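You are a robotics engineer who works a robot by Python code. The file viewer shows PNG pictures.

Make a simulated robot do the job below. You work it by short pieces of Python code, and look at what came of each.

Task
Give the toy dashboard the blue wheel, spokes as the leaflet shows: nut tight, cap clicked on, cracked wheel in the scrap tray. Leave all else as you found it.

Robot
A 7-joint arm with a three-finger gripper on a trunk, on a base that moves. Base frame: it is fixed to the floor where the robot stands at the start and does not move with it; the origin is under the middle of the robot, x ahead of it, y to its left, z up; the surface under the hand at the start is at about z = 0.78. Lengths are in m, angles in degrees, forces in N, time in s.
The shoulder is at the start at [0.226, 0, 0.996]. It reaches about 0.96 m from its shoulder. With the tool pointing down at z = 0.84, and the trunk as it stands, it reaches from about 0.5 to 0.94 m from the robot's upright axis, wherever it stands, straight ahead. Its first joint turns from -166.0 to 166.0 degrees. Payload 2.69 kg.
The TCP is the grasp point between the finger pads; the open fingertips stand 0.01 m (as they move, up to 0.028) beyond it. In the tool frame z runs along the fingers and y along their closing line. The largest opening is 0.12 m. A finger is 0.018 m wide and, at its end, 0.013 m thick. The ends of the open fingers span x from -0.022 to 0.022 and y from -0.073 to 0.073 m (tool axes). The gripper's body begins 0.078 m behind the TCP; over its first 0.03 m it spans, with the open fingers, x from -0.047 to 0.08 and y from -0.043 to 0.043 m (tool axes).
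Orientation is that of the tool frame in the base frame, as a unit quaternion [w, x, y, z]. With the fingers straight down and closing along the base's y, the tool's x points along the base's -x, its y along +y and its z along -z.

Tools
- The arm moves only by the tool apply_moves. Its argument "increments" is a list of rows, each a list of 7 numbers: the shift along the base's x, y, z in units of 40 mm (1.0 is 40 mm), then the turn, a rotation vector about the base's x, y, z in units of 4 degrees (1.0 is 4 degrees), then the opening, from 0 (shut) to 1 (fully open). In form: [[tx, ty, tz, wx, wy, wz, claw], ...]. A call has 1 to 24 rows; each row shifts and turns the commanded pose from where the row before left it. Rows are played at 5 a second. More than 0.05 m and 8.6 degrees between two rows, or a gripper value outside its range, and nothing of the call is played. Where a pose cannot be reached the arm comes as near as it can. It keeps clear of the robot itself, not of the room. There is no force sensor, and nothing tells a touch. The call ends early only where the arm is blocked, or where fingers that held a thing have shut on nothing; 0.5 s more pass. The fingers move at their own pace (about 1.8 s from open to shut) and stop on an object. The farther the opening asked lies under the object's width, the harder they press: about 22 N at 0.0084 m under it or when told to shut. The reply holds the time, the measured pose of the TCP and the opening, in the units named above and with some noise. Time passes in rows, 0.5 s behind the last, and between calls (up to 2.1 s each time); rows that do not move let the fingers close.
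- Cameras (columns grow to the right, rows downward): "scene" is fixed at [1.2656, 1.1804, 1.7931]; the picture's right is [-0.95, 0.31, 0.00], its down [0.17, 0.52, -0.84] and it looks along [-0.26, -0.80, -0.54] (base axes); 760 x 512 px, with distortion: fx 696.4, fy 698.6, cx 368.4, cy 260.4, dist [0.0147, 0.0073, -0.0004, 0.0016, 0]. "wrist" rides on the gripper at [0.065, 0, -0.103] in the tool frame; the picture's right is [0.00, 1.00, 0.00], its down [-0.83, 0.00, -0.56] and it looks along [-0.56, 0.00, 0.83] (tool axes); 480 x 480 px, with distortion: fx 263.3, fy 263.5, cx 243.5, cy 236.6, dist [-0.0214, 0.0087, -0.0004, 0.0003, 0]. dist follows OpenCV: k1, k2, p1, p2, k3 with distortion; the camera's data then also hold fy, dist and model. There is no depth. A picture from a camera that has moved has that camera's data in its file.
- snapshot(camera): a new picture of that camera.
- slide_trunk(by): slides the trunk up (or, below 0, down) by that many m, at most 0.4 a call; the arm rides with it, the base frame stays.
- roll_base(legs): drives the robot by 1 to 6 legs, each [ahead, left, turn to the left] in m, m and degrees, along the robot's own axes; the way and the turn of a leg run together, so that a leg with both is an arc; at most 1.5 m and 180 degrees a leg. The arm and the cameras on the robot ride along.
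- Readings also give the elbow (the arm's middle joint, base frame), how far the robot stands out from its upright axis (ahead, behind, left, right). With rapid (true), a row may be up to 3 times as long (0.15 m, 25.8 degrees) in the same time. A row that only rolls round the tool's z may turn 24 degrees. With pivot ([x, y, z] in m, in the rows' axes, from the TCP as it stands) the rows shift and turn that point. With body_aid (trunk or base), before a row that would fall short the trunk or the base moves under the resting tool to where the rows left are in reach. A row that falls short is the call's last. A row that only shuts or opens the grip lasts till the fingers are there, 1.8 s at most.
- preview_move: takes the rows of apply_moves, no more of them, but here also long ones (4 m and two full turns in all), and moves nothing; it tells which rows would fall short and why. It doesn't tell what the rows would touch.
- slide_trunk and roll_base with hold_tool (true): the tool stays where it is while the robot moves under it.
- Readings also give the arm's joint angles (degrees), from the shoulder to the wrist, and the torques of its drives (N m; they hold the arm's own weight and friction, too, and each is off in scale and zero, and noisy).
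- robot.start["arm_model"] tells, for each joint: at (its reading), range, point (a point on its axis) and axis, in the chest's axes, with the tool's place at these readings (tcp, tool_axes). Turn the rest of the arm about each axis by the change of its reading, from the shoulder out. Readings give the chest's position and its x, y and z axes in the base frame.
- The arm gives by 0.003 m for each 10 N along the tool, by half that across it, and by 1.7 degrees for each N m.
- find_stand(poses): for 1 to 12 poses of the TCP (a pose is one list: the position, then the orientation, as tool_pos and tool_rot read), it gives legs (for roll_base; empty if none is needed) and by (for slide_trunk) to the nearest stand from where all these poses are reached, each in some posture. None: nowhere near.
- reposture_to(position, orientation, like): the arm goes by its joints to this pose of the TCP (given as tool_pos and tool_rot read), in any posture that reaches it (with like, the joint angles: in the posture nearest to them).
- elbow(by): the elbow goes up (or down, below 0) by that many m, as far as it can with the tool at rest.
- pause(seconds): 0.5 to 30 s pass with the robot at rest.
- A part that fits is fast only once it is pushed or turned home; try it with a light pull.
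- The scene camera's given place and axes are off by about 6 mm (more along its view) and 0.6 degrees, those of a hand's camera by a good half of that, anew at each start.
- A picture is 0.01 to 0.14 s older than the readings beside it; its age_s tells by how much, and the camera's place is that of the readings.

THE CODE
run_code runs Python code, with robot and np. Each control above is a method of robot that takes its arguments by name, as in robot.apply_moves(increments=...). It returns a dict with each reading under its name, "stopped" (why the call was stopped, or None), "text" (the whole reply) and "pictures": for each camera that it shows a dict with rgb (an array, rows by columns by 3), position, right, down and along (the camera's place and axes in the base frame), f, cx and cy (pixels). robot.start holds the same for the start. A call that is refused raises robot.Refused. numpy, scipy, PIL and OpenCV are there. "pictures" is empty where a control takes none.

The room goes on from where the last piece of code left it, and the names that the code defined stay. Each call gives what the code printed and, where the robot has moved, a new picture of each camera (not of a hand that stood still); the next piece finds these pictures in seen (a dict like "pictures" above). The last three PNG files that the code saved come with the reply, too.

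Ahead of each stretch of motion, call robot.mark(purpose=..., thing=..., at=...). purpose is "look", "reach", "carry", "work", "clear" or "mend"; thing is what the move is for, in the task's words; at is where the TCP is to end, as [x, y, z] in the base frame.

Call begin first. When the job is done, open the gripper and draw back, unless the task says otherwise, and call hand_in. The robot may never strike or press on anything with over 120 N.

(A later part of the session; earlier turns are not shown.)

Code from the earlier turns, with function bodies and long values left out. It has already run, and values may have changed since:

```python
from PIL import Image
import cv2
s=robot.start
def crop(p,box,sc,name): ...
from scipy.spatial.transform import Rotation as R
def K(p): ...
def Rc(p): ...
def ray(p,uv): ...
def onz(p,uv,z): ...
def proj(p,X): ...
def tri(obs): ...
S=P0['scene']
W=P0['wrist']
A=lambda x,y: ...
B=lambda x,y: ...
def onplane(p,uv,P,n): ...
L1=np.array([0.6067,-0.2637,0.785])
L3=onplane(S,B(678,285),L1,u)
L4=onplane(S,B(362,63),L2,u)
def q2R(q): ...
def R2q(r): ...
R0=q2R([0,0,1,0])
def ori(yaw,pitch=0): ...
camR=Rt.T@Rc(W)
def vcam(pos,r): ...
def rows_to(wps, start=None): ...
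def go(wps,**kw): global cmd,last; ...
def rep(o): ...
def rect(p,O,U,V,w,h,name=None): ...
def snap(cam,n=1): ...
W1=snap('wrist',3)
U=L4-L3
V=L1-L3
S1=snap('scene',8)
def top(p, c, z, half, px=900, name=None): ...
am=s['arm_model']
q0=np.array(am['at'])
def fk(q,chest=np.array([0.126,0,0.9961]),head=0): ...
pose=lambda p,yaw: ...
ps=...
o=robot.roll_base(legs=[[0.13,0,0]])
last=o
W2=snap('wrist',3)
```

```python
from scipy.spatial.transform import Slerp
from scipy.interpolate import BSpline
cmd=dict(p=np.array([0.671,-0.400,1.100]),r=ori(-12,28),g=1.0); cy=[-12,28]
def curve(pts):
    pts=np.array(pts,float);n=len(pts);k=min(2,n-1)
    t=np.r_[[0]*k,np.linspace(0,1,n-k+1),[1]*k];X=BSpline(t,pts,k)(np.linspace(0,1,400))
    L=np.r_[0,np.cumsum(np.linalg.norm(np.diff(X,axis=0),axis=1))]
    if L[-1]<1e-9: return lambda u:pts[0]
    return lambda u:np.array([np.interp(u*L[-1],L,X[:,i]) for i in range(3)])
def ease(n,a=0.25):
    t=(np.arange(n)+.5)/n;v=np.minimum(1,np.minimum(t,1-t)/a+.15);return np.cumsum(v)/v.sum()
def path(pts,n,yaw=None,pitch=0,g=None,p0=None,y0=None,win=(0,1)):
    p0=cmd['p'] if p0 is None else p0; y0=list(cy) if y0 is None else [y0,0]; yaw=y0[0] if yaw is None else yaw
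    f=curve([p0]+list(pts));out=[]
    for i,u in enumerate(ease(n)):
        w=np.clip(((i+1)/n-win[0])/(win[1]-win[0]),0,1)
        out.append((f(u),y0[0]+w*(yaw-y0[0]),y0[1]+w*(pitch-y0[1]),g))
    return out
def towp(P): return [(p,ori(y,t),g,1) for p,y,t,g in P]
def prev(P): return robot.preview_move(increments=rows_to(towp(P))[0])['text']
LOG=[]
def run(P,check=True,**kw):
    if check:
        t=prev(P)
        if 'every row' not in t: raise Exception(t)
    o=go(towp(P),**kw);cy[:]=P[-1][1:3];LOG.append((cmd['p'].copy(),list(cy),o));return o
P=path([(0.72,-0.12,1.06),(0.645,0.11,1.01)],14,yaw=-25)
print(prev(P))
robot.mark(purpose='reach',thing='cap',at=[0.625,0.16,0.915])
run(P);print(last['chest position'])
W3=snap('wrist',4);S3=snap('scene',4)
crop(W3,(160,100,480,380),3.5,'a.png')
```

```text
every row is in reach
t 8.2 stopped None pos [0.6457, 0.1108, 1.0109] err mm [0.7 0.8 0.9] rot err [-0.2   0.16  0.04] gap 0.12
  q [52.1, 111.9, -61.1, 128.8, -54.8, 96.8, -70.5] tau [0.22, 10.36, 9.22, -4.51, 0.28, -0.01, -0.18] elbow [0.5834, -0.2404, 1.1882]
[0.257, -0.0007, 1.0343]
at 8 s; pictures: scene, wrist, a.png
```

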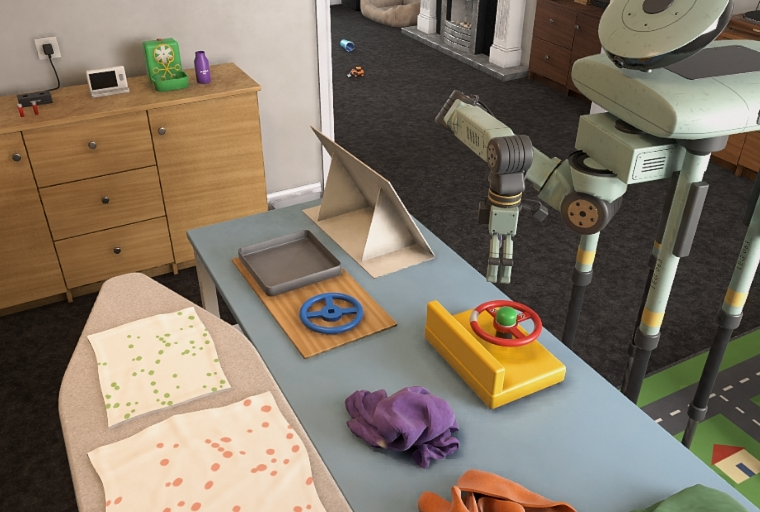

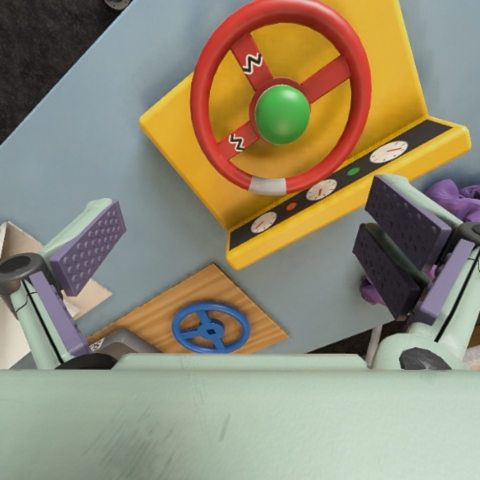

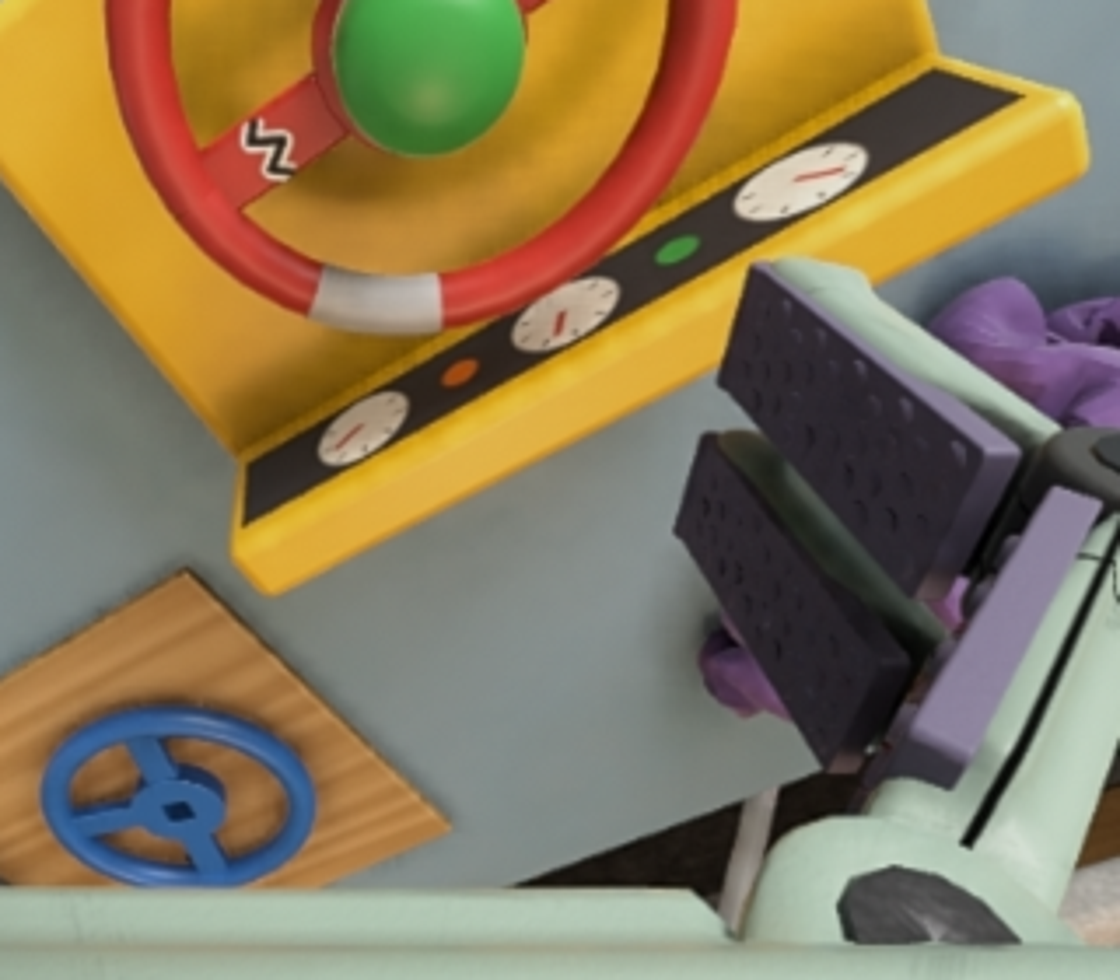

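```python
for i in range(3):
    p=robot.snapshot(camera='wrist')['pictures']['wrist'];print(p['position'],p['along'],p['right'])
print(vcam(last['tool_pos'],q2R(last['tool_rot']))['position'])
tc=vcam((0,0,0),R.identity())
F=[(0.009,-.06,.01),(-.009,-.06,.01),(.022,.06,.01),(.004,.06,.01),(-.004,.06,.01),(-.022,.06,.01)]
print(proj(tc,F))
def ov(p,box,sc,name,pts=(),lines=()):
    im=np.array(Image.fromarray(np.asarray(p['rgb']).astype(np.uint8)).crop(box).resize((int((box[2]-box[0])*sc),int((box[3]-box[1])*sc)),Image.BICUBIC))
    cols=[(0,255,255),(255,0,255),(255,255,0),(0,0,0),(255,255,255)]
    T=lambda uv:(((np.array(uv)-box[:2])+.5)*sc-.5)
    for i,PP in enumerate(pts):
        for uv in PP: cv2.circle(im,tuple(int(v) for v in T(uv).round()),2,cols[i%5],-1)
    for i,PP in enumerate(lines): cv2.polylines(im,[(T(PP)*16).round().astype(np.int32)],False,cols[i%5],1,cv2.LINE_AA,4)
    if name: Image.fromarray(im).save(name)
    return im
a=ov(W3,(80,180,140,270),9,None,[proj(tc,F)]);b=ov(W3,(340,170,400,260),9,None,[proj(tc,F)])
Image.fromarray(np.hstack([a,b])).save('a.png')
from scipy.ndimage import map_coordinates,gaussian_filter
def edges(p,fn,box=None,minlen=15,w=2.5):
    I=np.asarray(p['rgb']).astype(float);m=fn(I[...,0],I[...,1],I[...,2]).astype(np.uint8)
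    if box is not None:
        mm=np.zeros_like(m);mm[box[1]:box[3],box[0]:box[2]]=1;m=m*mm
    g=gaussian_filter(m.astype(float),1.5);gy,gx=np.gradient(g);out=[]
    for c in cv2.findContours(m,cv2.RETR_LIST,cv2.CHAIN_APPROX_NONE)[0]:
        if len(c)<minlen: continue
        for x,y in c[:,0]:
            if x<3 or y<3 or x>m.shape[1]-4 or y>m.shape[0]-4: continue
            n=-np.array([gx[y,x],gy[y,x]]);L=np.linalg.norm(n)
            if L<.05: continue
            n/=L;t=np.arange(-w,w+.01,.25)+.4
            pr=np.stack([map_coordinates(I[...,k],[y+t*n[1],x+t*n[0]],order=1) for k in range(3)],1)
            d=np.linalg.norm(np.diff(pr,axis=0),axis=1)**2;tt=(t[1:]+t[:-1])/2
            out.append(np.array([x,y])+n*(d*tt).sum()/max(d.sum(),1e-9))
    return np.array(out)
red=lambda r,g,b:(r>1.9*g)&(r>1.6*b)&(r>70)
blue=lambda r,g,b:(b>1.5*r)&(b>1.25*g)&(b>50)
green=lambda r,g,b:(g>1.35*r)&(g>1.35*b)&(g>40)
ov(W3,(170,0,390,210),4,'b.png',[edges(W3,red,(180,0,380,200)),edges(W3,green,(240,70,330,160))])
ov(S1,(460,290,550,355),10,'c.png',[edges(S1,red,(460,290,550,355),w=1.75),edges(S1,green,(460,290,550,355),w=1.75)]);
```

```text
[0.5875 0.1381 1.1132] [ 0.5033 -0.2344 -0.8317] [ 0.418   0.9085 -0.0032]
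[0.5875 0.1381 1.1132] [ 0.5033 -0.2344 -0.8317] [ 0.418   0.9085 -0.0032]
[0.5875 0.1381 1.1132] [ 0.5033 -0.2344 -0.8317] [ 0.418   0.9085 -0.0032]
[0.5879 0.1368 1.1151]
[[120.2641 199.0314]
 [129.1979 230.8942]
 [379.1519 173.1443]
 [368.6855 208.7206]
 [364.513  222.8409]
 [356.0294 251.4243]]
at 8 s; pictures: a.png, b.png, c.png
```

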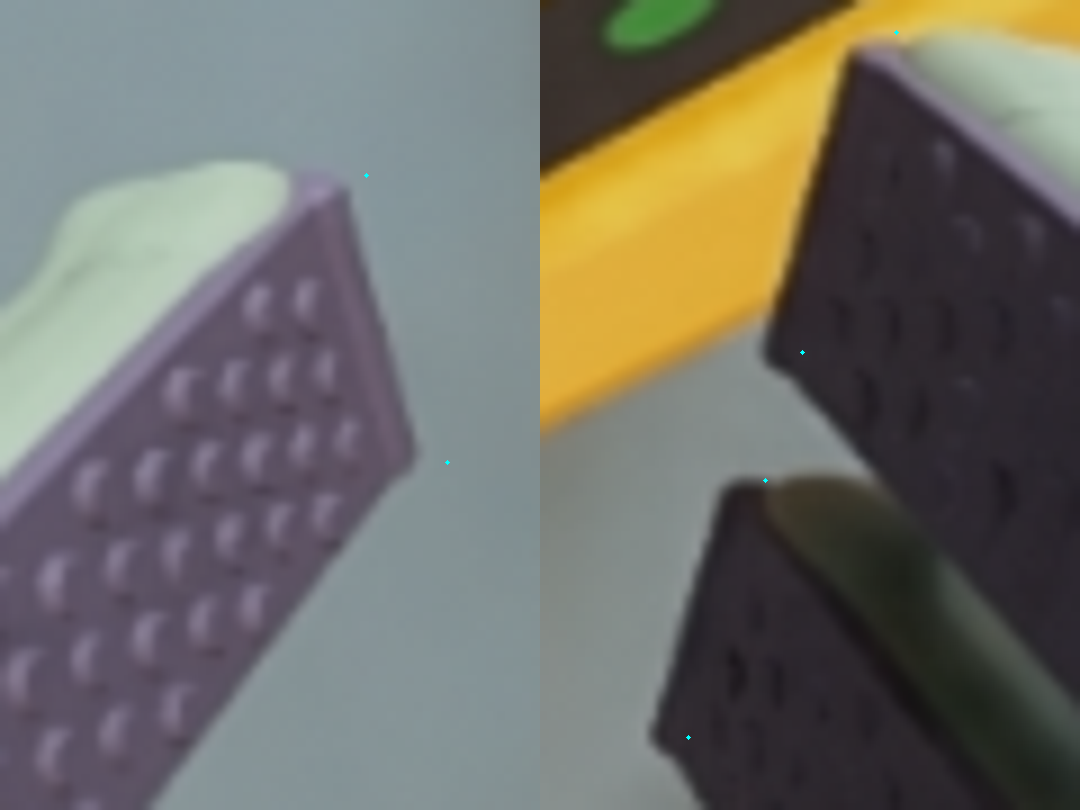

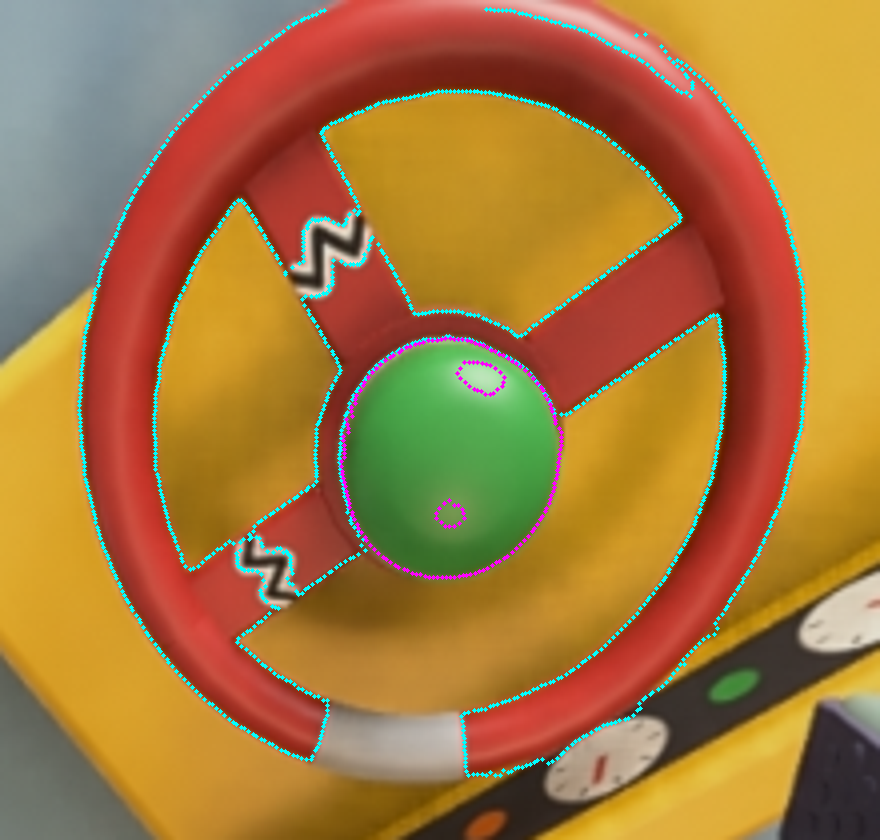

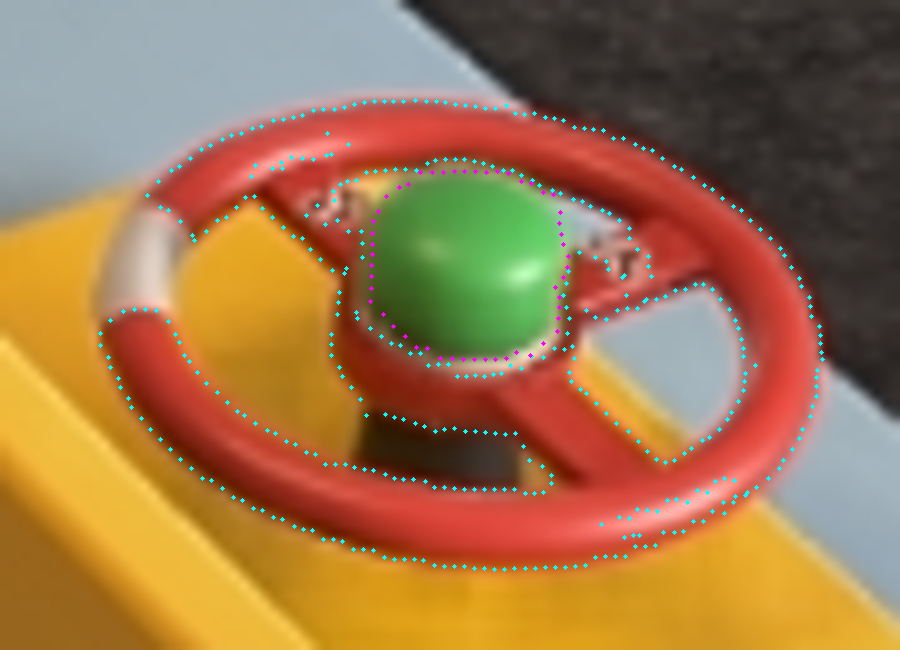

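```python
from scipy.optimize import least_squares
camP0=np.array([0.065,0,-0.103]);camR0=R.from_matrix(camR).as_matrix()
def tag(p): p['tp']=cmd['p'].copy();p['tr']=cmd['r'];return p
tag(W3)
W['tp']=np.array([0.4917,-0.1708,0.9218]);W['tr']=R0
W1['tp']=np.array([.5402,-.4,1.06]);W1['tr']=ori(-12,28);W2['tp']=np.array([.671,-.4,1.1]);W2['tr']=ori(-12,28)
CAL=dict(w=np.zeros(6),s=np.zeros(6))
SR0=R.from_matrix(Rc(S)).as_matrix()
def cal(p,c=None,dv=None):
    c=c or CAL;d=dict(p)
    if 'tp' in p:
        M=p['tr'].as_matrix();t=p['tp']
        if dv is not None: M=R.from_rotvec(dv[3:],degrees=True).as_matrix()@M;t=t+dv[:3]/1000
        C=M@R.from_rotvec(c['w'][3:],degrees=True).as_matrix()@camR0;d['position']=t+M@(camP0+c['w'][:3]/1000)
    else:
        C=SR0@R.from_rotvec(c['s'][3:],degrees=True).as_matrix();d['position']=S['position']+SR0@c['s'][:3]/1000
    d.update(right=C[:,0],down=C[:,1],along=C[:,2]);return d
def rays(p,uv):
    n=cv2.undistortPoints(np.array(uv,float).reshape(-1,1,2),K(p),np.array(p['dist']))[:,0]
    d=np.c_[n,np.ones(len(n))]@Rc(p).T;return d/np.linalg.norm(d,axis=1)[:,None]
def torus_res(p,uv,c,Rr,r,M=None):
    d=rays(p,uv);o=p['position']-c
    if M is not None: d=d@M;o=o@M
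    t=-o[2]/d[:,2]
    for i in range(14):
        X=o+d*t[:,None];Q=X*[1,1,0];Q*=Rr/np.linalg.norm(Q,axis=1)[:,None];t=((Q-o)*d).sum(1)
    return (np.linalg.norm(o+d*t[:,None]-Q,axis=1)-r)/t*p['f']
def solve(x0,fn,loss='soft_l1',fs=1.0,show=True):
    ks=list(x0);sz=[np.size(x0[k]) for k in ks];ix=np.r_[0,np.cumsum(sz)]
    un=lambda v:{k:v[ix[i]:ix[i+1]] for i,k in enumerate(ks)}
    r=least_squares(lambda v:np.concatenate([np.ravel(a) for a in fn(un(v))]),np.concatenate([np.ravel(x0[k]) for k in ks]).astype(float),loss=loss,f_scale=fs,x_scale='jac',max_nfev=60)
    sd=un(np.sqrt(np.abs(np.diag(np.linalg.pinv(r.jac.T@r.jac)))));x=un(r.x)
    if show:
        for k in ks:
            if not k.startswith('_'): print(k,x[k],'+-',sd[k])
        print('median res',np.median(np.abs(r.fun)))
    return x
def tfit(p,E,c0,z):
    x=dict(c=np.array(c0[:2]),R=[0.067],r=[0.008])
    for fs in (4,1.5,.5): x=solve(x,lambda x:[torus_res(p,E,np.r_[x['c'],z],x['R'],x['r']),(x['r']-.008)*3000],'cauchy',fs,False)
    e=torus_res(p,E,np.r_[x['c'],z],x['R'],x['r']);print(x,(abs(e)<.7).mean());return E[abs(e)<.7]
TOR=[]
TOR.append(('red',W3,'v3',tfit(cal(W3),edges(W3,red,(180,0,380,200)),onz(cal(W3),(281,105),.88),.88)))
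TOR.append(('red',S1,None,tfit(cal(S1),edges(S1,red,(460,290,550,355),w=1.75),(.625,.158),.88)))
TOR.append(('blue',W3,'v3',tfit(cal(W3),edges(W3,blue,(165,295,260,352),w=1.75),onz(cal(W3),(211,329),.795),.795)))
TOR.append(('blue',S1,None,tfit(cal(S1),edges(S1,blue,(295,285,370,340),w=1.75),(.942,-.093),.795)))
Fuv=np.array([(80+347/9-.5,180+188/9-.5),(80+419/9-.5,180+463/9-.5),(340+(848-540)/9-.5,170+50/9-.5),(340+(762-540)/9-.5,170+360/9-.5),(340+(724-540)/9-.5,170+487/9-.5),(340+(650-540)/9-.5,170+740/9-.5)])
TC=dict(W,tp=np.zeros(3),tr=R.identity())
C3=lambda x,y:(160+x/3.5-.5,100+y/3.5-.5)
PTS=dict(b1=[(S1,None,B(340,990)),(W3,'v3',C3(453,828))],b2=[(S1,None,B(708,857)),(W3,'v3',C3(187,572))],
 l2=[(S1,None,B(858,586)),(W,'v0',(162.5,255)),(W1,'v1',(371.5,39.5))],l1=[(S1,None,B(620,671)),(W,'v0',(208.5,349)),(W3,'v3',(112,293.5))],
 l4=[(S1,None,B(362,63)),(W1,'v1',(142,326.5))],tab=[(S1,None,(187,231)),(W1,'v1',(43,119))][:0])
PTS.pop('tab')
def ba(x):
    c=dict(w=x['w'],s=x['s']);out=[x['w']/[2,2,2,.3,.3,.3],x['s']/[5,5,9,.5,.5,.5]]
    for k in x:
        if k[0]=='v': out.append(x[k]/[.4,.4,.4,.1,.1,.1])
    for n,p,v,E in TOR:
        pp=cal(p,c,x.get(v));out.append(torus_res(pp,E,x[n],x['R'][0],x['R'][1 if v else 2])/.3*min(1,(40/len(E))**.5))
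    for n,ob in PTS.items():
        for p,v,uv in ob: out.append((proj(cal(p,c,x.get(v)),x[n])[0]-uv)/.7)
    FF=np.array(F);FF[:,1]*=1+x['F'][0]/60;FF[:,2]+=x['F'][1]/1000
    out+=[(proj(cal(TC,c),FF)-Fuv)/.7,x['F']/[.5,.5]]
    return out
X=dict(w=np.zeros(6),s=np.zeros(6),red=[.625,.158,.88],blue=[.942,-.093,.795],R=[.067,.008,.008],F=[0,0],v0=np.zeros(6),v1=np.zeros(6),v3=np.zeros(6))
for n,ob in PTS.items(): X[n]=tri([(cal(p),uv) for p,v,uv in ob])[0]
X=solve(X,ba,fs=2);CAL=dict(w=X['w'],s=X['s'])
```

```text
{'c': array([0.629 , 0.1494]), 'R': array([0.0647]), 'r': array([0.0074])} 0.5606758832565284
{'c': array([0.6263, 0.1591]), 'R': array([0.0675]), 'r': array([0.0076])} 0.5839243498817966
{'c': array([ 0.9448, -0.0974]), 'R': array([0.0671]), 'r': array([0.0068])} 0.6674876847290641
{'c': array([ 0.9397, -0.0983]), 'R': array([0.0677]), 'r': array([0.0066])} 0.6695402298850575
w [-0.4695  1.0926 -2.5659  0.2091  0.098   0.0497] +- [0.5241 0.5228 0.8763 0.1642 0.1578 0.1321]
s [ 2.4541  2.8674 -3.4427  0.0276 -0.4729  0.2149] +- [4.1023 3.2182 6.4034 0.1142 0.1428 0.1416]
red [0.6314 0.1499 0.8703] +- [0.0007 0.0006 0.0015]
blue [ 0.9509 -0.1026  0.7919] +- [0.0019 0.0015 0.0021]
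R [0.0681 0.0076 0.0071] +- [0.0003 0.0001 0.0001]
F [0.3024 0.0503] +- [0.392  0.4886]
v0 [ 0.0373  0.0042 -0.0165 -0.0027  0.0187  0.0153] +- [0.3911 0.3877 0.3911 0.0982 0.0951 0.0975]
v1 [-0.0571  0.015  -0.1352  0.0128  0.0566  0.0216] +- [0.3921 0.3941 0.4029 0.0967 0.0996 0.0998]
v3 [ 0.0295 -0.0385  0.1643 -0.06   -0.0291 -0.0497] +- [0.3945 0.3943 0.4022 0.0971 0.094  0.0996]
b1 [1.0465 0.0247 0.7823] +- [0.0027 0.0019 0.0026]
b2 [ 0.8138 -0.0241  0.7809] +- [0.0018 0.0018 0.0027]
l2 [ 0.618  -0.2665  0.7804] +- [0.0014 0.0009 0.0018]
l1 [ 0.8015 -0.2248  0.7808] +- [0.0018 0.0015 0.0019]
l4 [ 0.8556 -0.6432  1.0441] +- [0.0031 0.0025 0.0019]
median res 0.18372362117934102
at 8 s; pictures: none, as the robot has not moved
```

```python
from scipy.spatial import ConvexHull
th=np.linspace(0,2*np.pi,73)
def circ(c,r,z=None): return np.c_[c[0]+r*np.cos(th),c[1]+r*np.sin(th),np.full(len(th),c[2] if z is None else z)]
def hull_res(p,E,P3):
    h=ConvexHull(proj(p,P3));return (E@h.equations[:,:2].T+h.equations[:,2]).max(1)
def capmodel(c,r,z0,z1,e): return np.vstack([circ(c,r,z0)]+[circ(c,r-e+e*np.cos(a),z1-e+e*np.sin(a)) for a in np.linspace(0,np.pi/2,6)])
def outer(E,t=1.0):
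    h=ConvexHull(E);return E[(E@h.equations[:,:2].T+h.equations[:,2]).max(1)>-t]
Eg=[(W3,outer(edges(W3,green,(240,70,330,160)))),(S1,outer(edges(S1,green,(460,290,550,355),w=1.75)))]
xc=solve(dict(c=X['red'][:2],r=[.02],z=[.882,.91],e=[.006]),lambda x:[hull_res(cal(p),E,capmodel(x['c'],x['r'][0],*x['z'],x['e'][0]))/.4 for p,E in Eg])
```

```text
c [0.6306 0.1502] +- [0.0001 0.    ]
r [0.0205] +- [0.0001]
z [0.8771 0.8962] +- [0.0004 0.0003]
e [-0.0002] +- [0.0001]
median res 0.3186863679282226
at 8 s; pictures: none, as the robot has not moved
```

```python
def capmodel(c,r,z0,z1,e,d=0): return np.vstack([circ(c,r,z0)]+[circ(c,r-e+e*np.cos(a),z1-e+e*np.sin(a)) for a in np.linspace(0,np.pi/2,6)]+[circ(c,(r-e)*f,z1+d*(1-f*f)) for f in (.3,.6)])
print([len(E) for p,E in Eg])
xc=solve(dict(c=X['red'][:2],r=[.02],z=[.882,.91],e=[.006]),lambda x:[hull_res(cal(p),E,capmodel(x['c'],x['r'][0],*x['z'],x['e'][0]))/.4 for p,E in Eg]+[(x['e']-.006)/.00002],loss='linear')
ims=[]
for (p,E),box,sc in zip(Eg,[(243,75,323,155),(487,298,527,338)],[7,14]):
    M=proj(cal(p),capmodel(xc['c'],xc['r'][0],*xc['z'],xc['e'][0]));h=ConvexHull(M).vertices
    ims.append(ov(p,box,sc,None,[E],[M[np.r_[h,h[0]]],proj(cal(p),circ(X['red'],.025,.878))]))
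Image.fromarray(np.hstack(ims)).save('a.png')
```

```text
[154, 52]
c [0.6309 0.1504] +- [0.0001 0.    ]
r [0.0208] +- [0.]
z [0.8777 0.8996] +- [0.0003 0.0003]
e [0.006] +- [0.]
median res 0.4023607686854547
at 8 s; pictures: a.png
```

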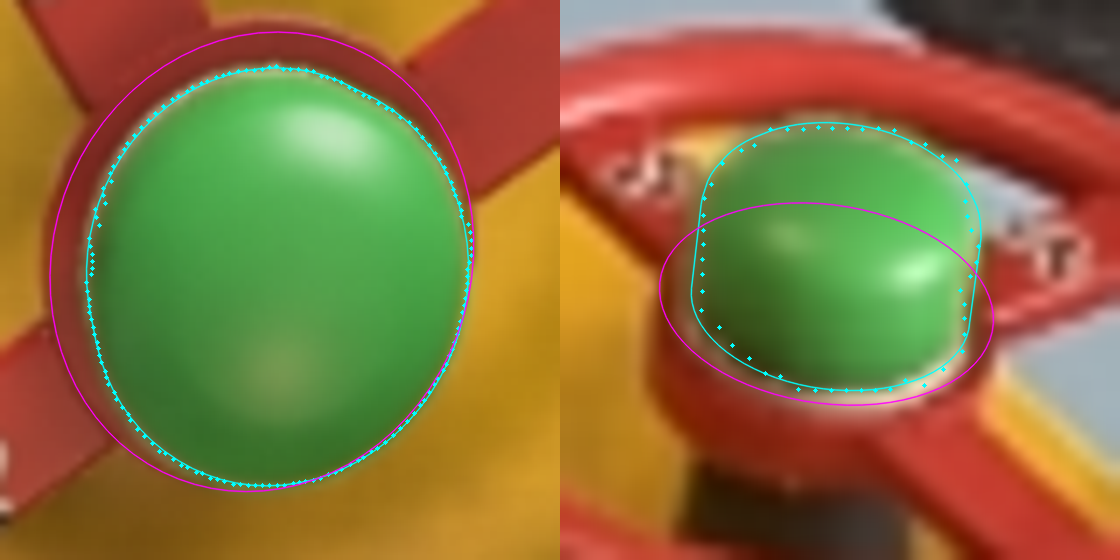

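```python
robot.mark(purpose='reach',thing='cap',at=[0.631,0.150,0.909])
run(path([(0.631,0.150,0.985),(0.631,0.150,0.945)],12,yaw=-120,g=0.056/0.12))
W4=tag(snap('wrist',4));S4=snap('scene',6)
crop(W4,(100,60,380,340),3.5,'a.png');crop(S4,(450,230,570,360),7,'b.png')
```

```text
t 11.1 stopped None pos [0.6305, 0.1495, 0.9459] err mm [-0.5 -0.5  0.9] rot err [-0.02  0.26 -0.25] gap 0.0556
  q [44.4, 109.3, -70.1, 134.0, -62.3, 90.0, 33.3] tau [-0.18, 10.58, 8.99, -3.73, 0.17, 0.07, -0.22] elbow [0.6178, -0.2129, 1.1651]
at 11 s; pictures: scene, wrist, a.png, b.png
```

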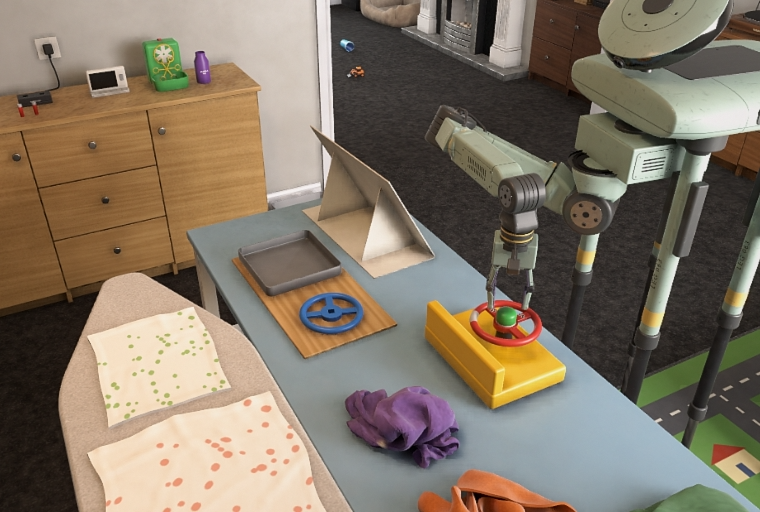

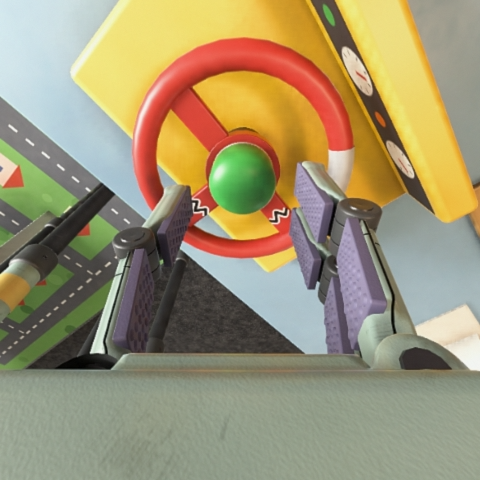

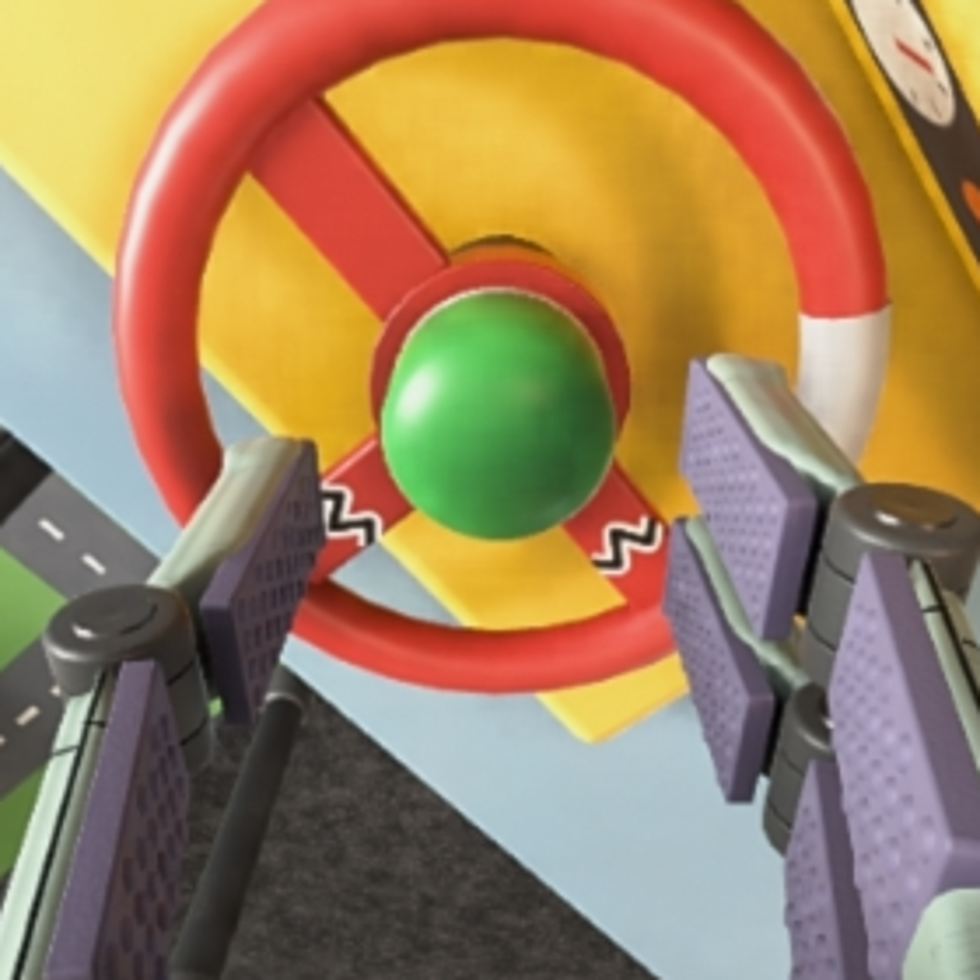

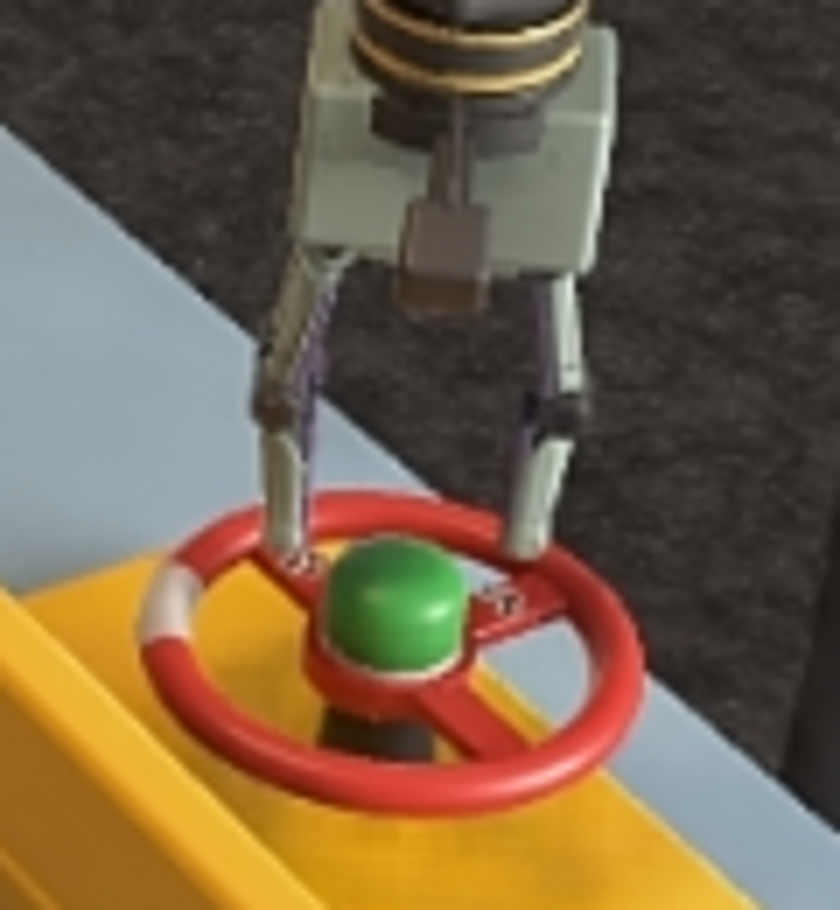

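```python
def addtor(n,p,v,fn,tol=1.2,w=2.5):
    E=edges(p,fn,w=w);pp=cal(p);e=torus_res(pp,E,X[n],X['R'][0],X['R'][1]);E=E[abs(e)<4]
    TOR.append((n,p,v,tfit(pp,E,X[n],X[n][2])));X[v]=np.zeros(6)
addtor('red',W4,'v4',red)
X=solve(X,ba,fs=2);CAL=dict(w=X['w'],s=X['s'])
Eg.append((W4,outer(edges(W4,green,(200,135,285,220)))))
xc=solve(dict(c=X['red'][:2],r=[.02],z=[.882,.91],e=[.006]),lambda x:[hull_res(cal(p),E,capmodel(x['c'],x['r'][0],*x['z'],x['e'][0]))/.4 for p,E in Eg]+[(x['e']-.006)/.0001],loss='linear')
C4=lambda x,y:(100+x/3.5-.5,60+y/3.5-.5)
tcc=cal(TC)
for uv,xx in [(C4(314,441),.009),(C4(326,540),-.009),(C4(693,360),.022),(C4(680,470),.004),(C4(671,520),-.004),(C4(664,610),-.022),(C4(228,605),.009),(C4(798,505),.022)]:
    print(onplane(tcc,uv,(xx,0,0),(1,0,0)))
top(cal(W4),X['red'],0.874,0.1,800,'a.png');top(cal(W3),X['red'],0.874,0.1,800,'b.png');
```

```text
{'c': array([0.6311, 0.1508]), 'R': array([0.068]), 'r': array([0.0077])} 0.8630952380952381
w [-0.2243  0.9306 -2.6543  0.1319  0.0318  0.0268] +- [0.4692 0.4648 0.7469 0.1366 0.1263 0.1277]
s [ 2.8288  2.7269 -5.202   0.0164 -0.4899  0.2046] +- [3.9917 3.1318 5.2701 0.1129 0.1435 0.1278]
red [0.6313 0.1504 0.8702] +- [0.0004 0.0004 0.0011]
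blue [ 0.9512 -0.1022  0.7919] +- [0.0013 0.0014 0.0017]
R [0.0681 0.0077 0.0071] +- [0.0003 0.     0.0001]
F [0.4078 0.0563] +- [0.3312 0.4884]
v0 [ 0.0338  0.0221 -0.0311  0.0009  0.0244  0.0195] +- [0.3908 0.3874 0.3912 0.0981 0.0954 0.0976]
v1 [-0.0591  0.0072 -0.1406  0.01    0.0582  0.0215] +- [0.3921 0.3936 0.4035 0.0963 0.0998 0.0997]
v3 [-0.1101  0.1496  0.1452 -0.0453  0.0123 -0.0502] +- [0.3635 0.3446 0.3234 0.0914 0.0903 0.0992]
b1 [1.0469 0.0252 0.7823] +- [0.0021 0.0019 0.0023]
b2 [ 0.814  -0.0236  0.7808] +- [0.0015 0.0017 0.0025]
l2 [ 0.6181 -0.2661  0.7806] +- [0.0012 0.0009 0.0017]
l1 [ 0.8018 -0.2245  0.7808] +- [0.0015 0.0014 0.0018]
l4 [ 0.8561 -0.6431  1.0443] +- [0.0029 0.0024 0.0018]
v4 [ 0.1479 -0.2048  0.0355 -0.0683  0.004  -0.0001] +- [0.37   0.356  0.3267 0.1002 0.0958 0.1   ]
median res 0.11930298792334132
c [0.6305 0.1507] +- [0. 0.]
r [0.0206] +- [0.]
z [0.8801 0.8999] +- [0.0002 0.0001]
e [0.0059] +- [0.0001]
median res 1.135356569638546
[ 0.009  -0.0286  0.0281]
[-0.009  -0.0288  0.0293]
[0.022  0.0284 0.0275]
[0.004  0.0286 0.0287]
[-0.004   0.0277  0.0271]
[-0.022   0.0285  0.0281]
[ 0.009  -0.0301 -0.0188]
[ 0.022   0.0313 -0.0197]
at 11 s; pictures: a.png, b.png
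```

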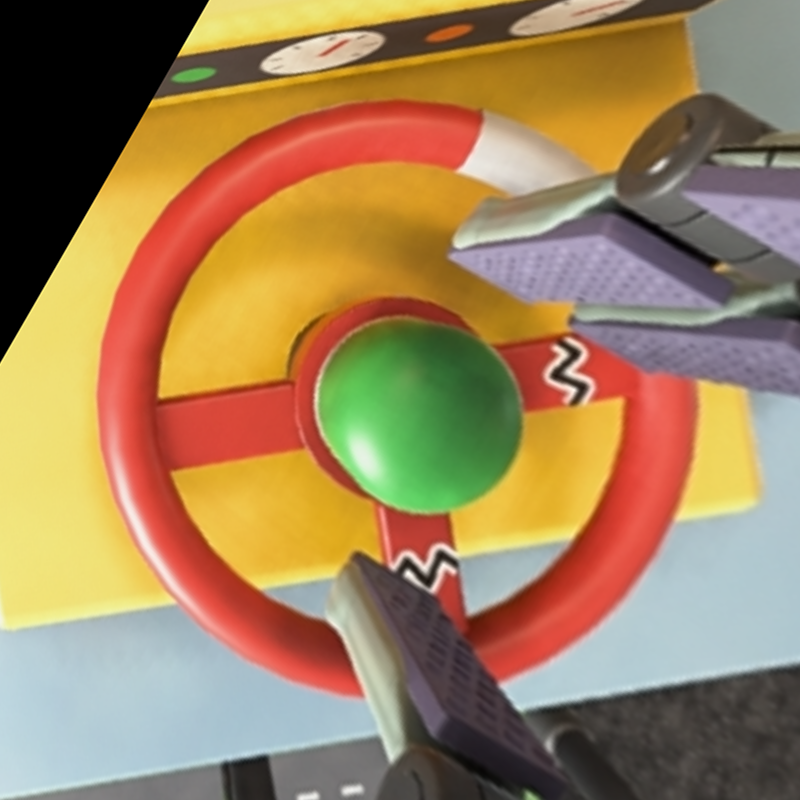

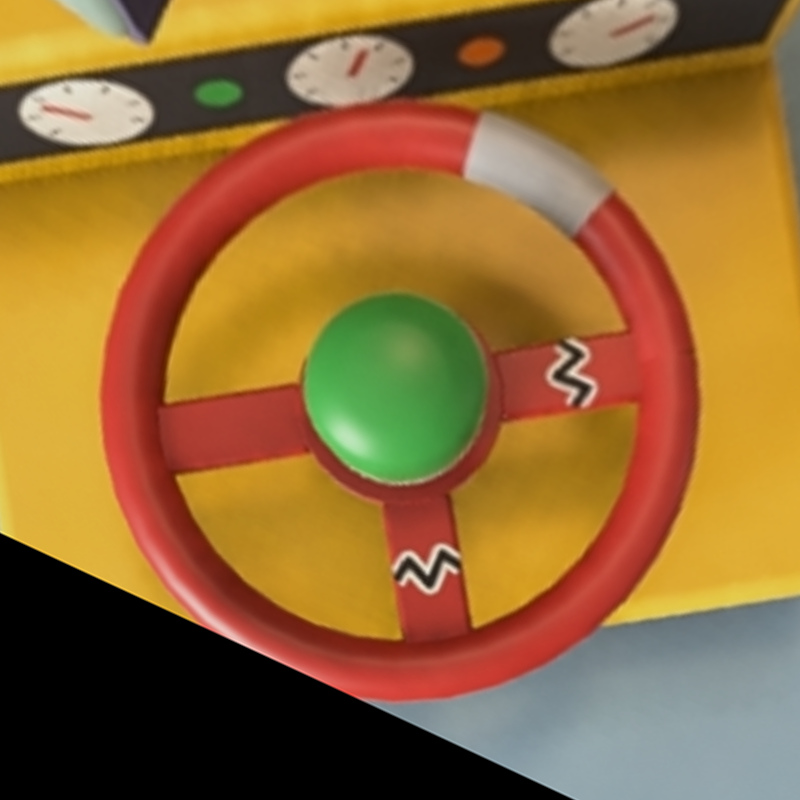

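```python
C=np.array([0.631,0.1505])
def hold(n,g=None,P=None):
    p,y,t=(cmd['p'],cy[0],cy[1]) if P is None else P[-1][:3]
    return [(p,y,t,g)]*n
def then(P,pts,n,**kw): return P+path(pts,n,p0=P[-1][0],y0=P[-1][1],**kw)
robot.mark(purpose='reach',thing='cap',at=[*C,0.9115])
P=path([(*C,0.9115)],4);run(P+hold(1,0,P))
W5=tag(snap('wrist',2));S5=snap('scene',2)
robot.mark(purpose='work',thing='cap',at=[*C,0.9265])
run(path([(*C,0.9265)],5))
W6=tag(snap('wrist',2));S6=snap('scene',2)
def duo(ps,box,sc,name): Image.fromarray(np.hstack([ov(p,box,sc,None) for p in ps])).save(name)
duo([W5,W6],(140,80,350,300),3,'a.png');duo([S5,S6],(420,250,580,415),4,'b.png')
```

```text
t 13.4 stopped None pos [0.631, 0.1502, 0.9125] err mm [ 0.  -0.3  1. ] rot err [ 0.2   0.11 -0.25] gap 0.0413
  q [44.1, 107.7, -75.1, 136.5, -67.0, 86.9, 34.3] tau [-0.46, 11.26, 9.12, -3.18, 0.3, 0.08, -0.19] elbow [0.6264, -0.2117, 1.1531]
t 14.7 stopped None pos [0.633, 0.1511, 0.9277] err mm [2.  0.6 1.2] rot err [ 0.2   0.11 -0.25] gap 0.0413
  q [44.3, 108.5, -72.8, 135.4, -64.9, 88.1, 33.7] tau [-0.52, 11.26, 9.12, -3.38, 0.29, 0.17, -0.16] elbow [0.6193, -0.2093, 1.16]
at 15 s; pictures: scene, wrist, a.png, b.png
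```

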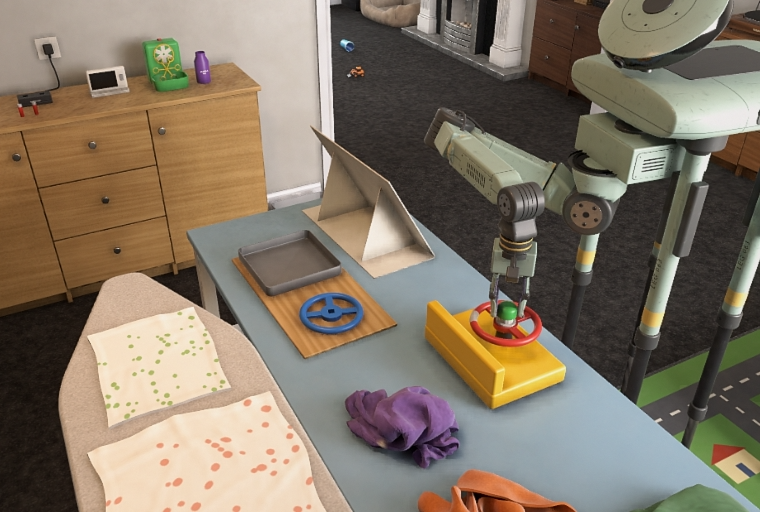

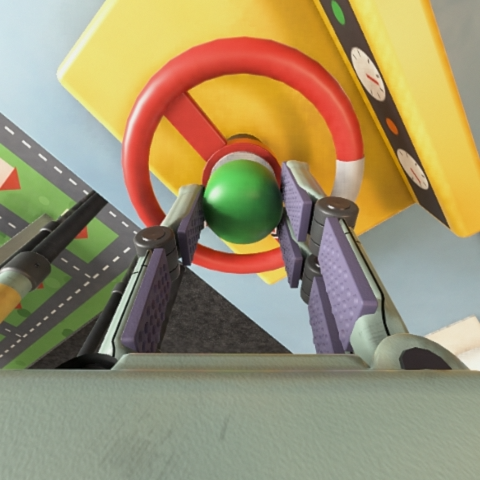

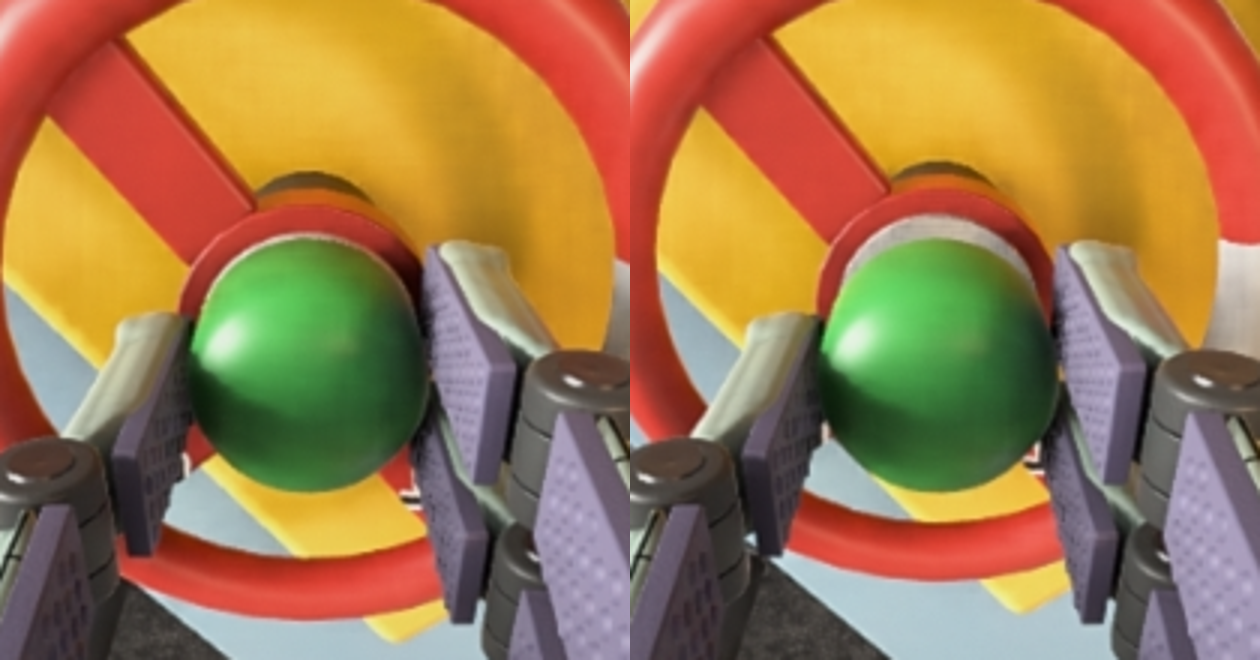

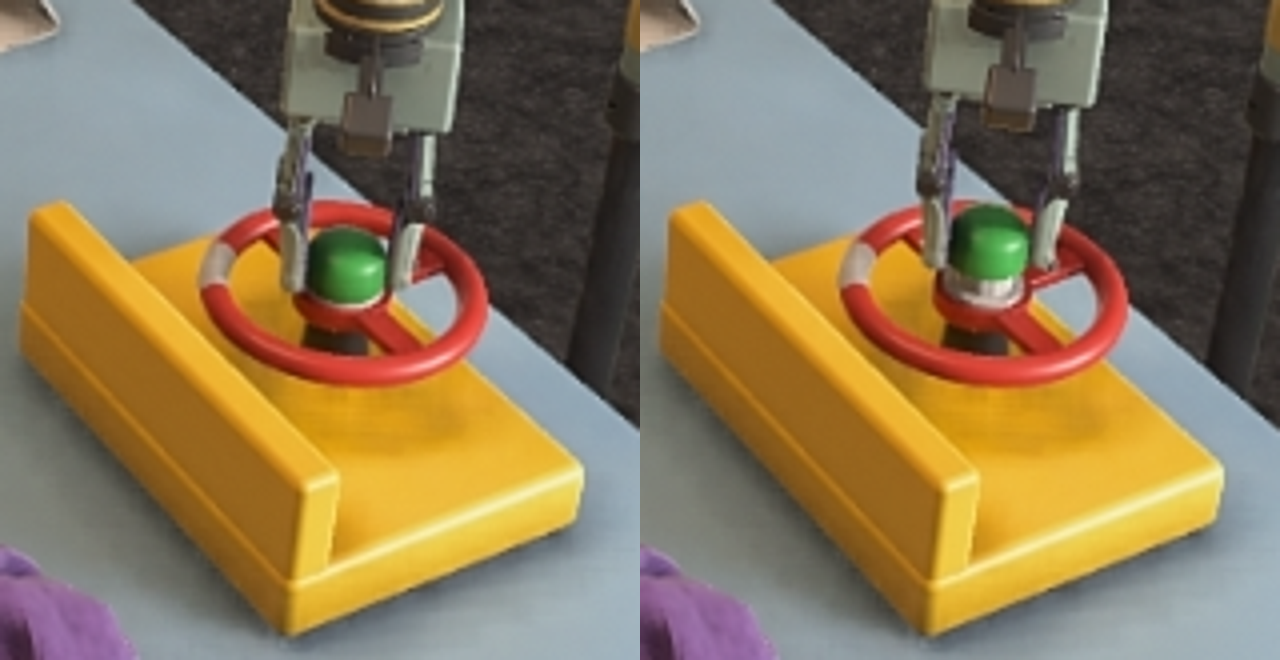

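```python
top(cal(S1),(0.7,0.3),0.78,0.3,600,'a.png')
CAP=np.array([0.645,0.385])
robot.mark(purpose='carry',thing='cap',at=[*CAP,0.811])
P=path([(*C,0.965),(0.635,0.24,0.965),(*CAP,0.95),(*CAP,0.825)],12,yaw=-185,win=(.15,.9))
P=then(P,[(*CAP,0.811)],3)
run(P)
W7=tag(snap('wrist',3));S7=snap('scene',6)
crop(S7,(470,290,590,430),7,'b.png');crop(W7,(140,100,350,300),4,'c.png')
```

```text
t 18.2 stopped None pos [0.6471, 0.3847, 0.8115] err mm [ 2.1 -0.3  0.5] rot err [ 0.22 -0.12 -0.39] gap 0.0413
  q [0.5, 101.1, -96.4, 108.0, -81.3, 80.4, 111.5] tau [-1.31, 16.08, 11.31, -1.15, 0.48, 0.1, -0.08] elbow [0.7122, 0.03, 1.1007]
at 18 s; pictures: scene, wrist, a.png, b.png, c.png
```

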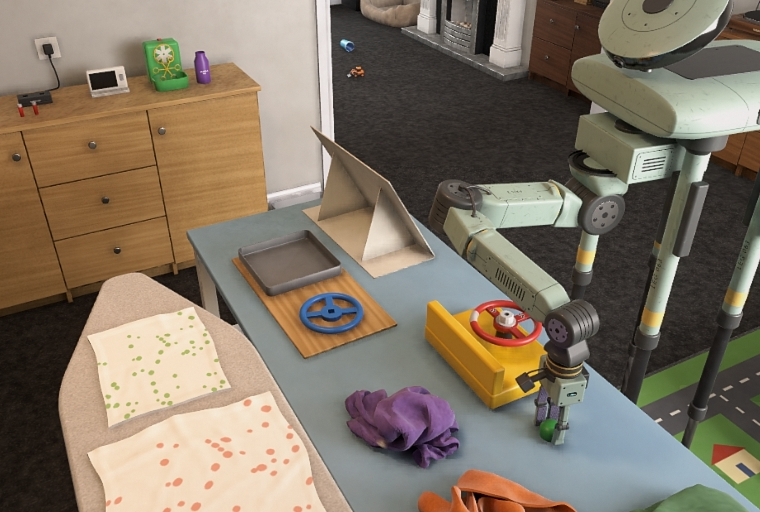

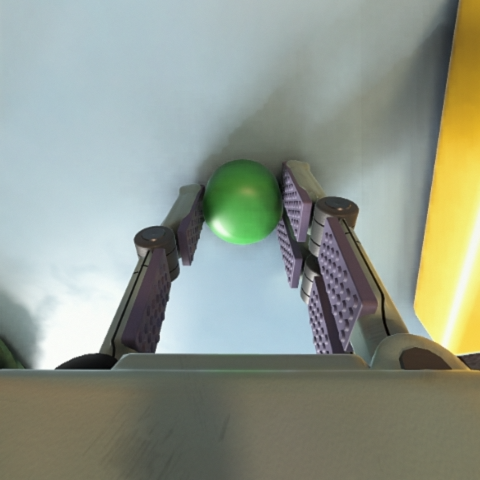

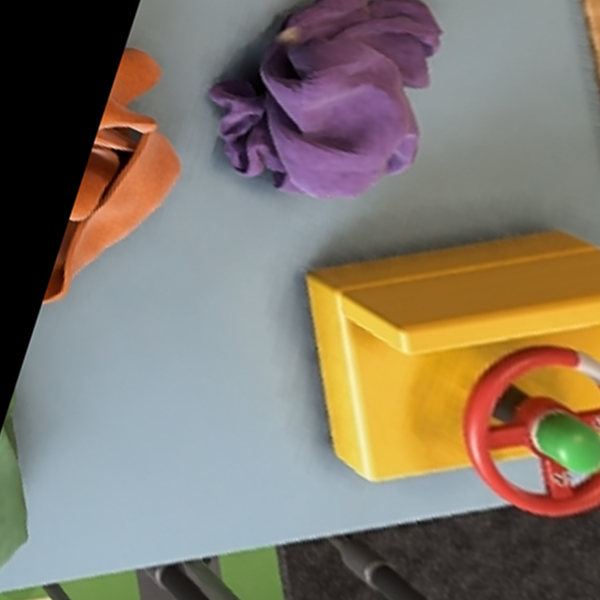

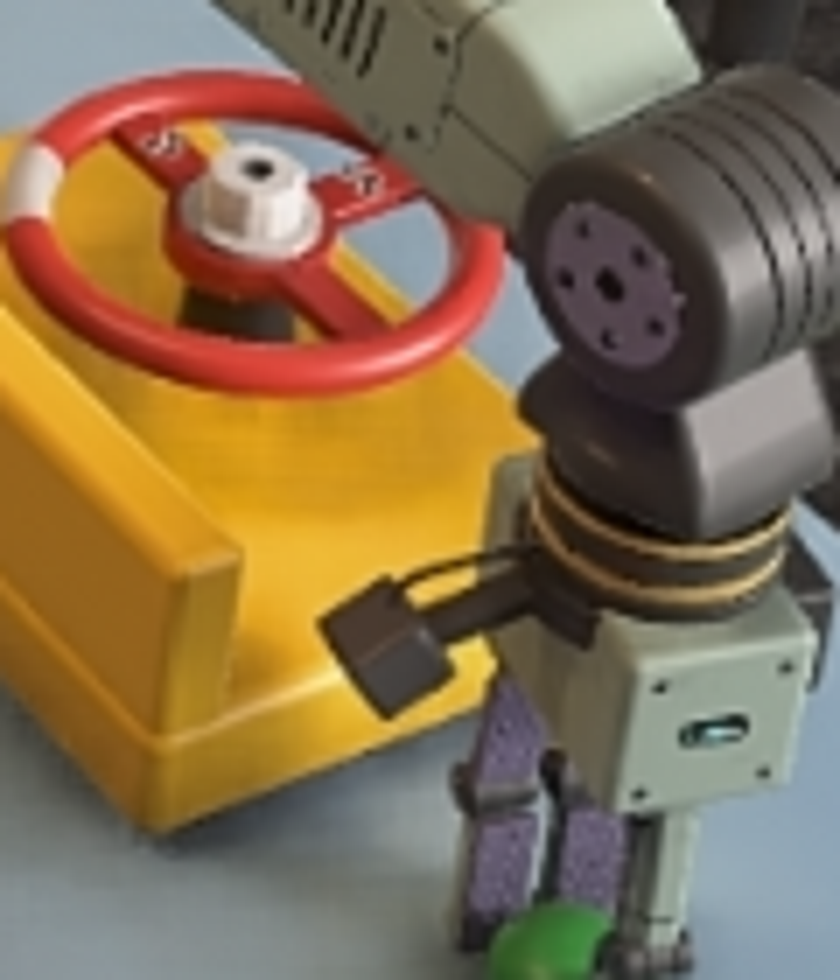

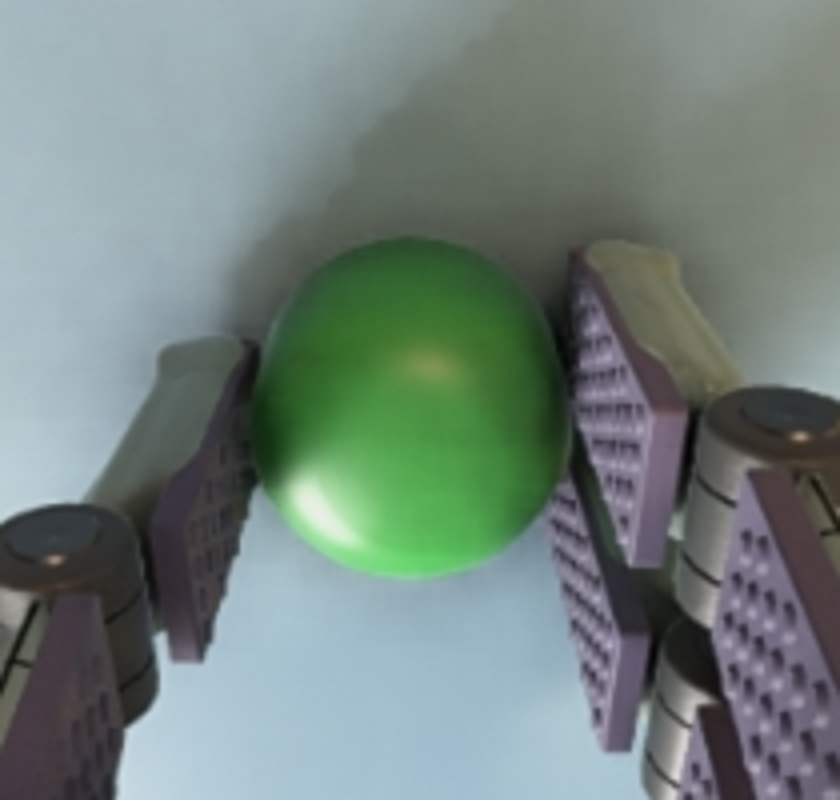

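```python
M=proj(cal(S7),capmodel(CAP,.0208,.7795,.7995,.006));h=ConvexHull(M).vertices
ov(S7,(525,400,580,455),15,'a.png',[],[M[np.r_[h,h[0]]]])
crop(S7,(485,298,530,343),18,'b.png')
def jac(q):
    p0=fk(q)[0];return np.array([(fk(np.array(q)+np.eye(7)[i]*.01)[0]-p0)/np.radians(.01) for i in range(7)]).T
print(jac(last['joint angles']))
```

```text
[[ 0.3844  0.2235 -0.0721 -0.3763 -0.2229  0.0655  0.    ]
 [-0.2885 -0.0019  0.2748 -0.1192 -0.0646 -0.2261 -0.    ]
 [ 0.      0.2851  0.3796 -0.0596  0.     -0.0008 -0.    ]]
at 18 s; pictures: a.png, b.png
```

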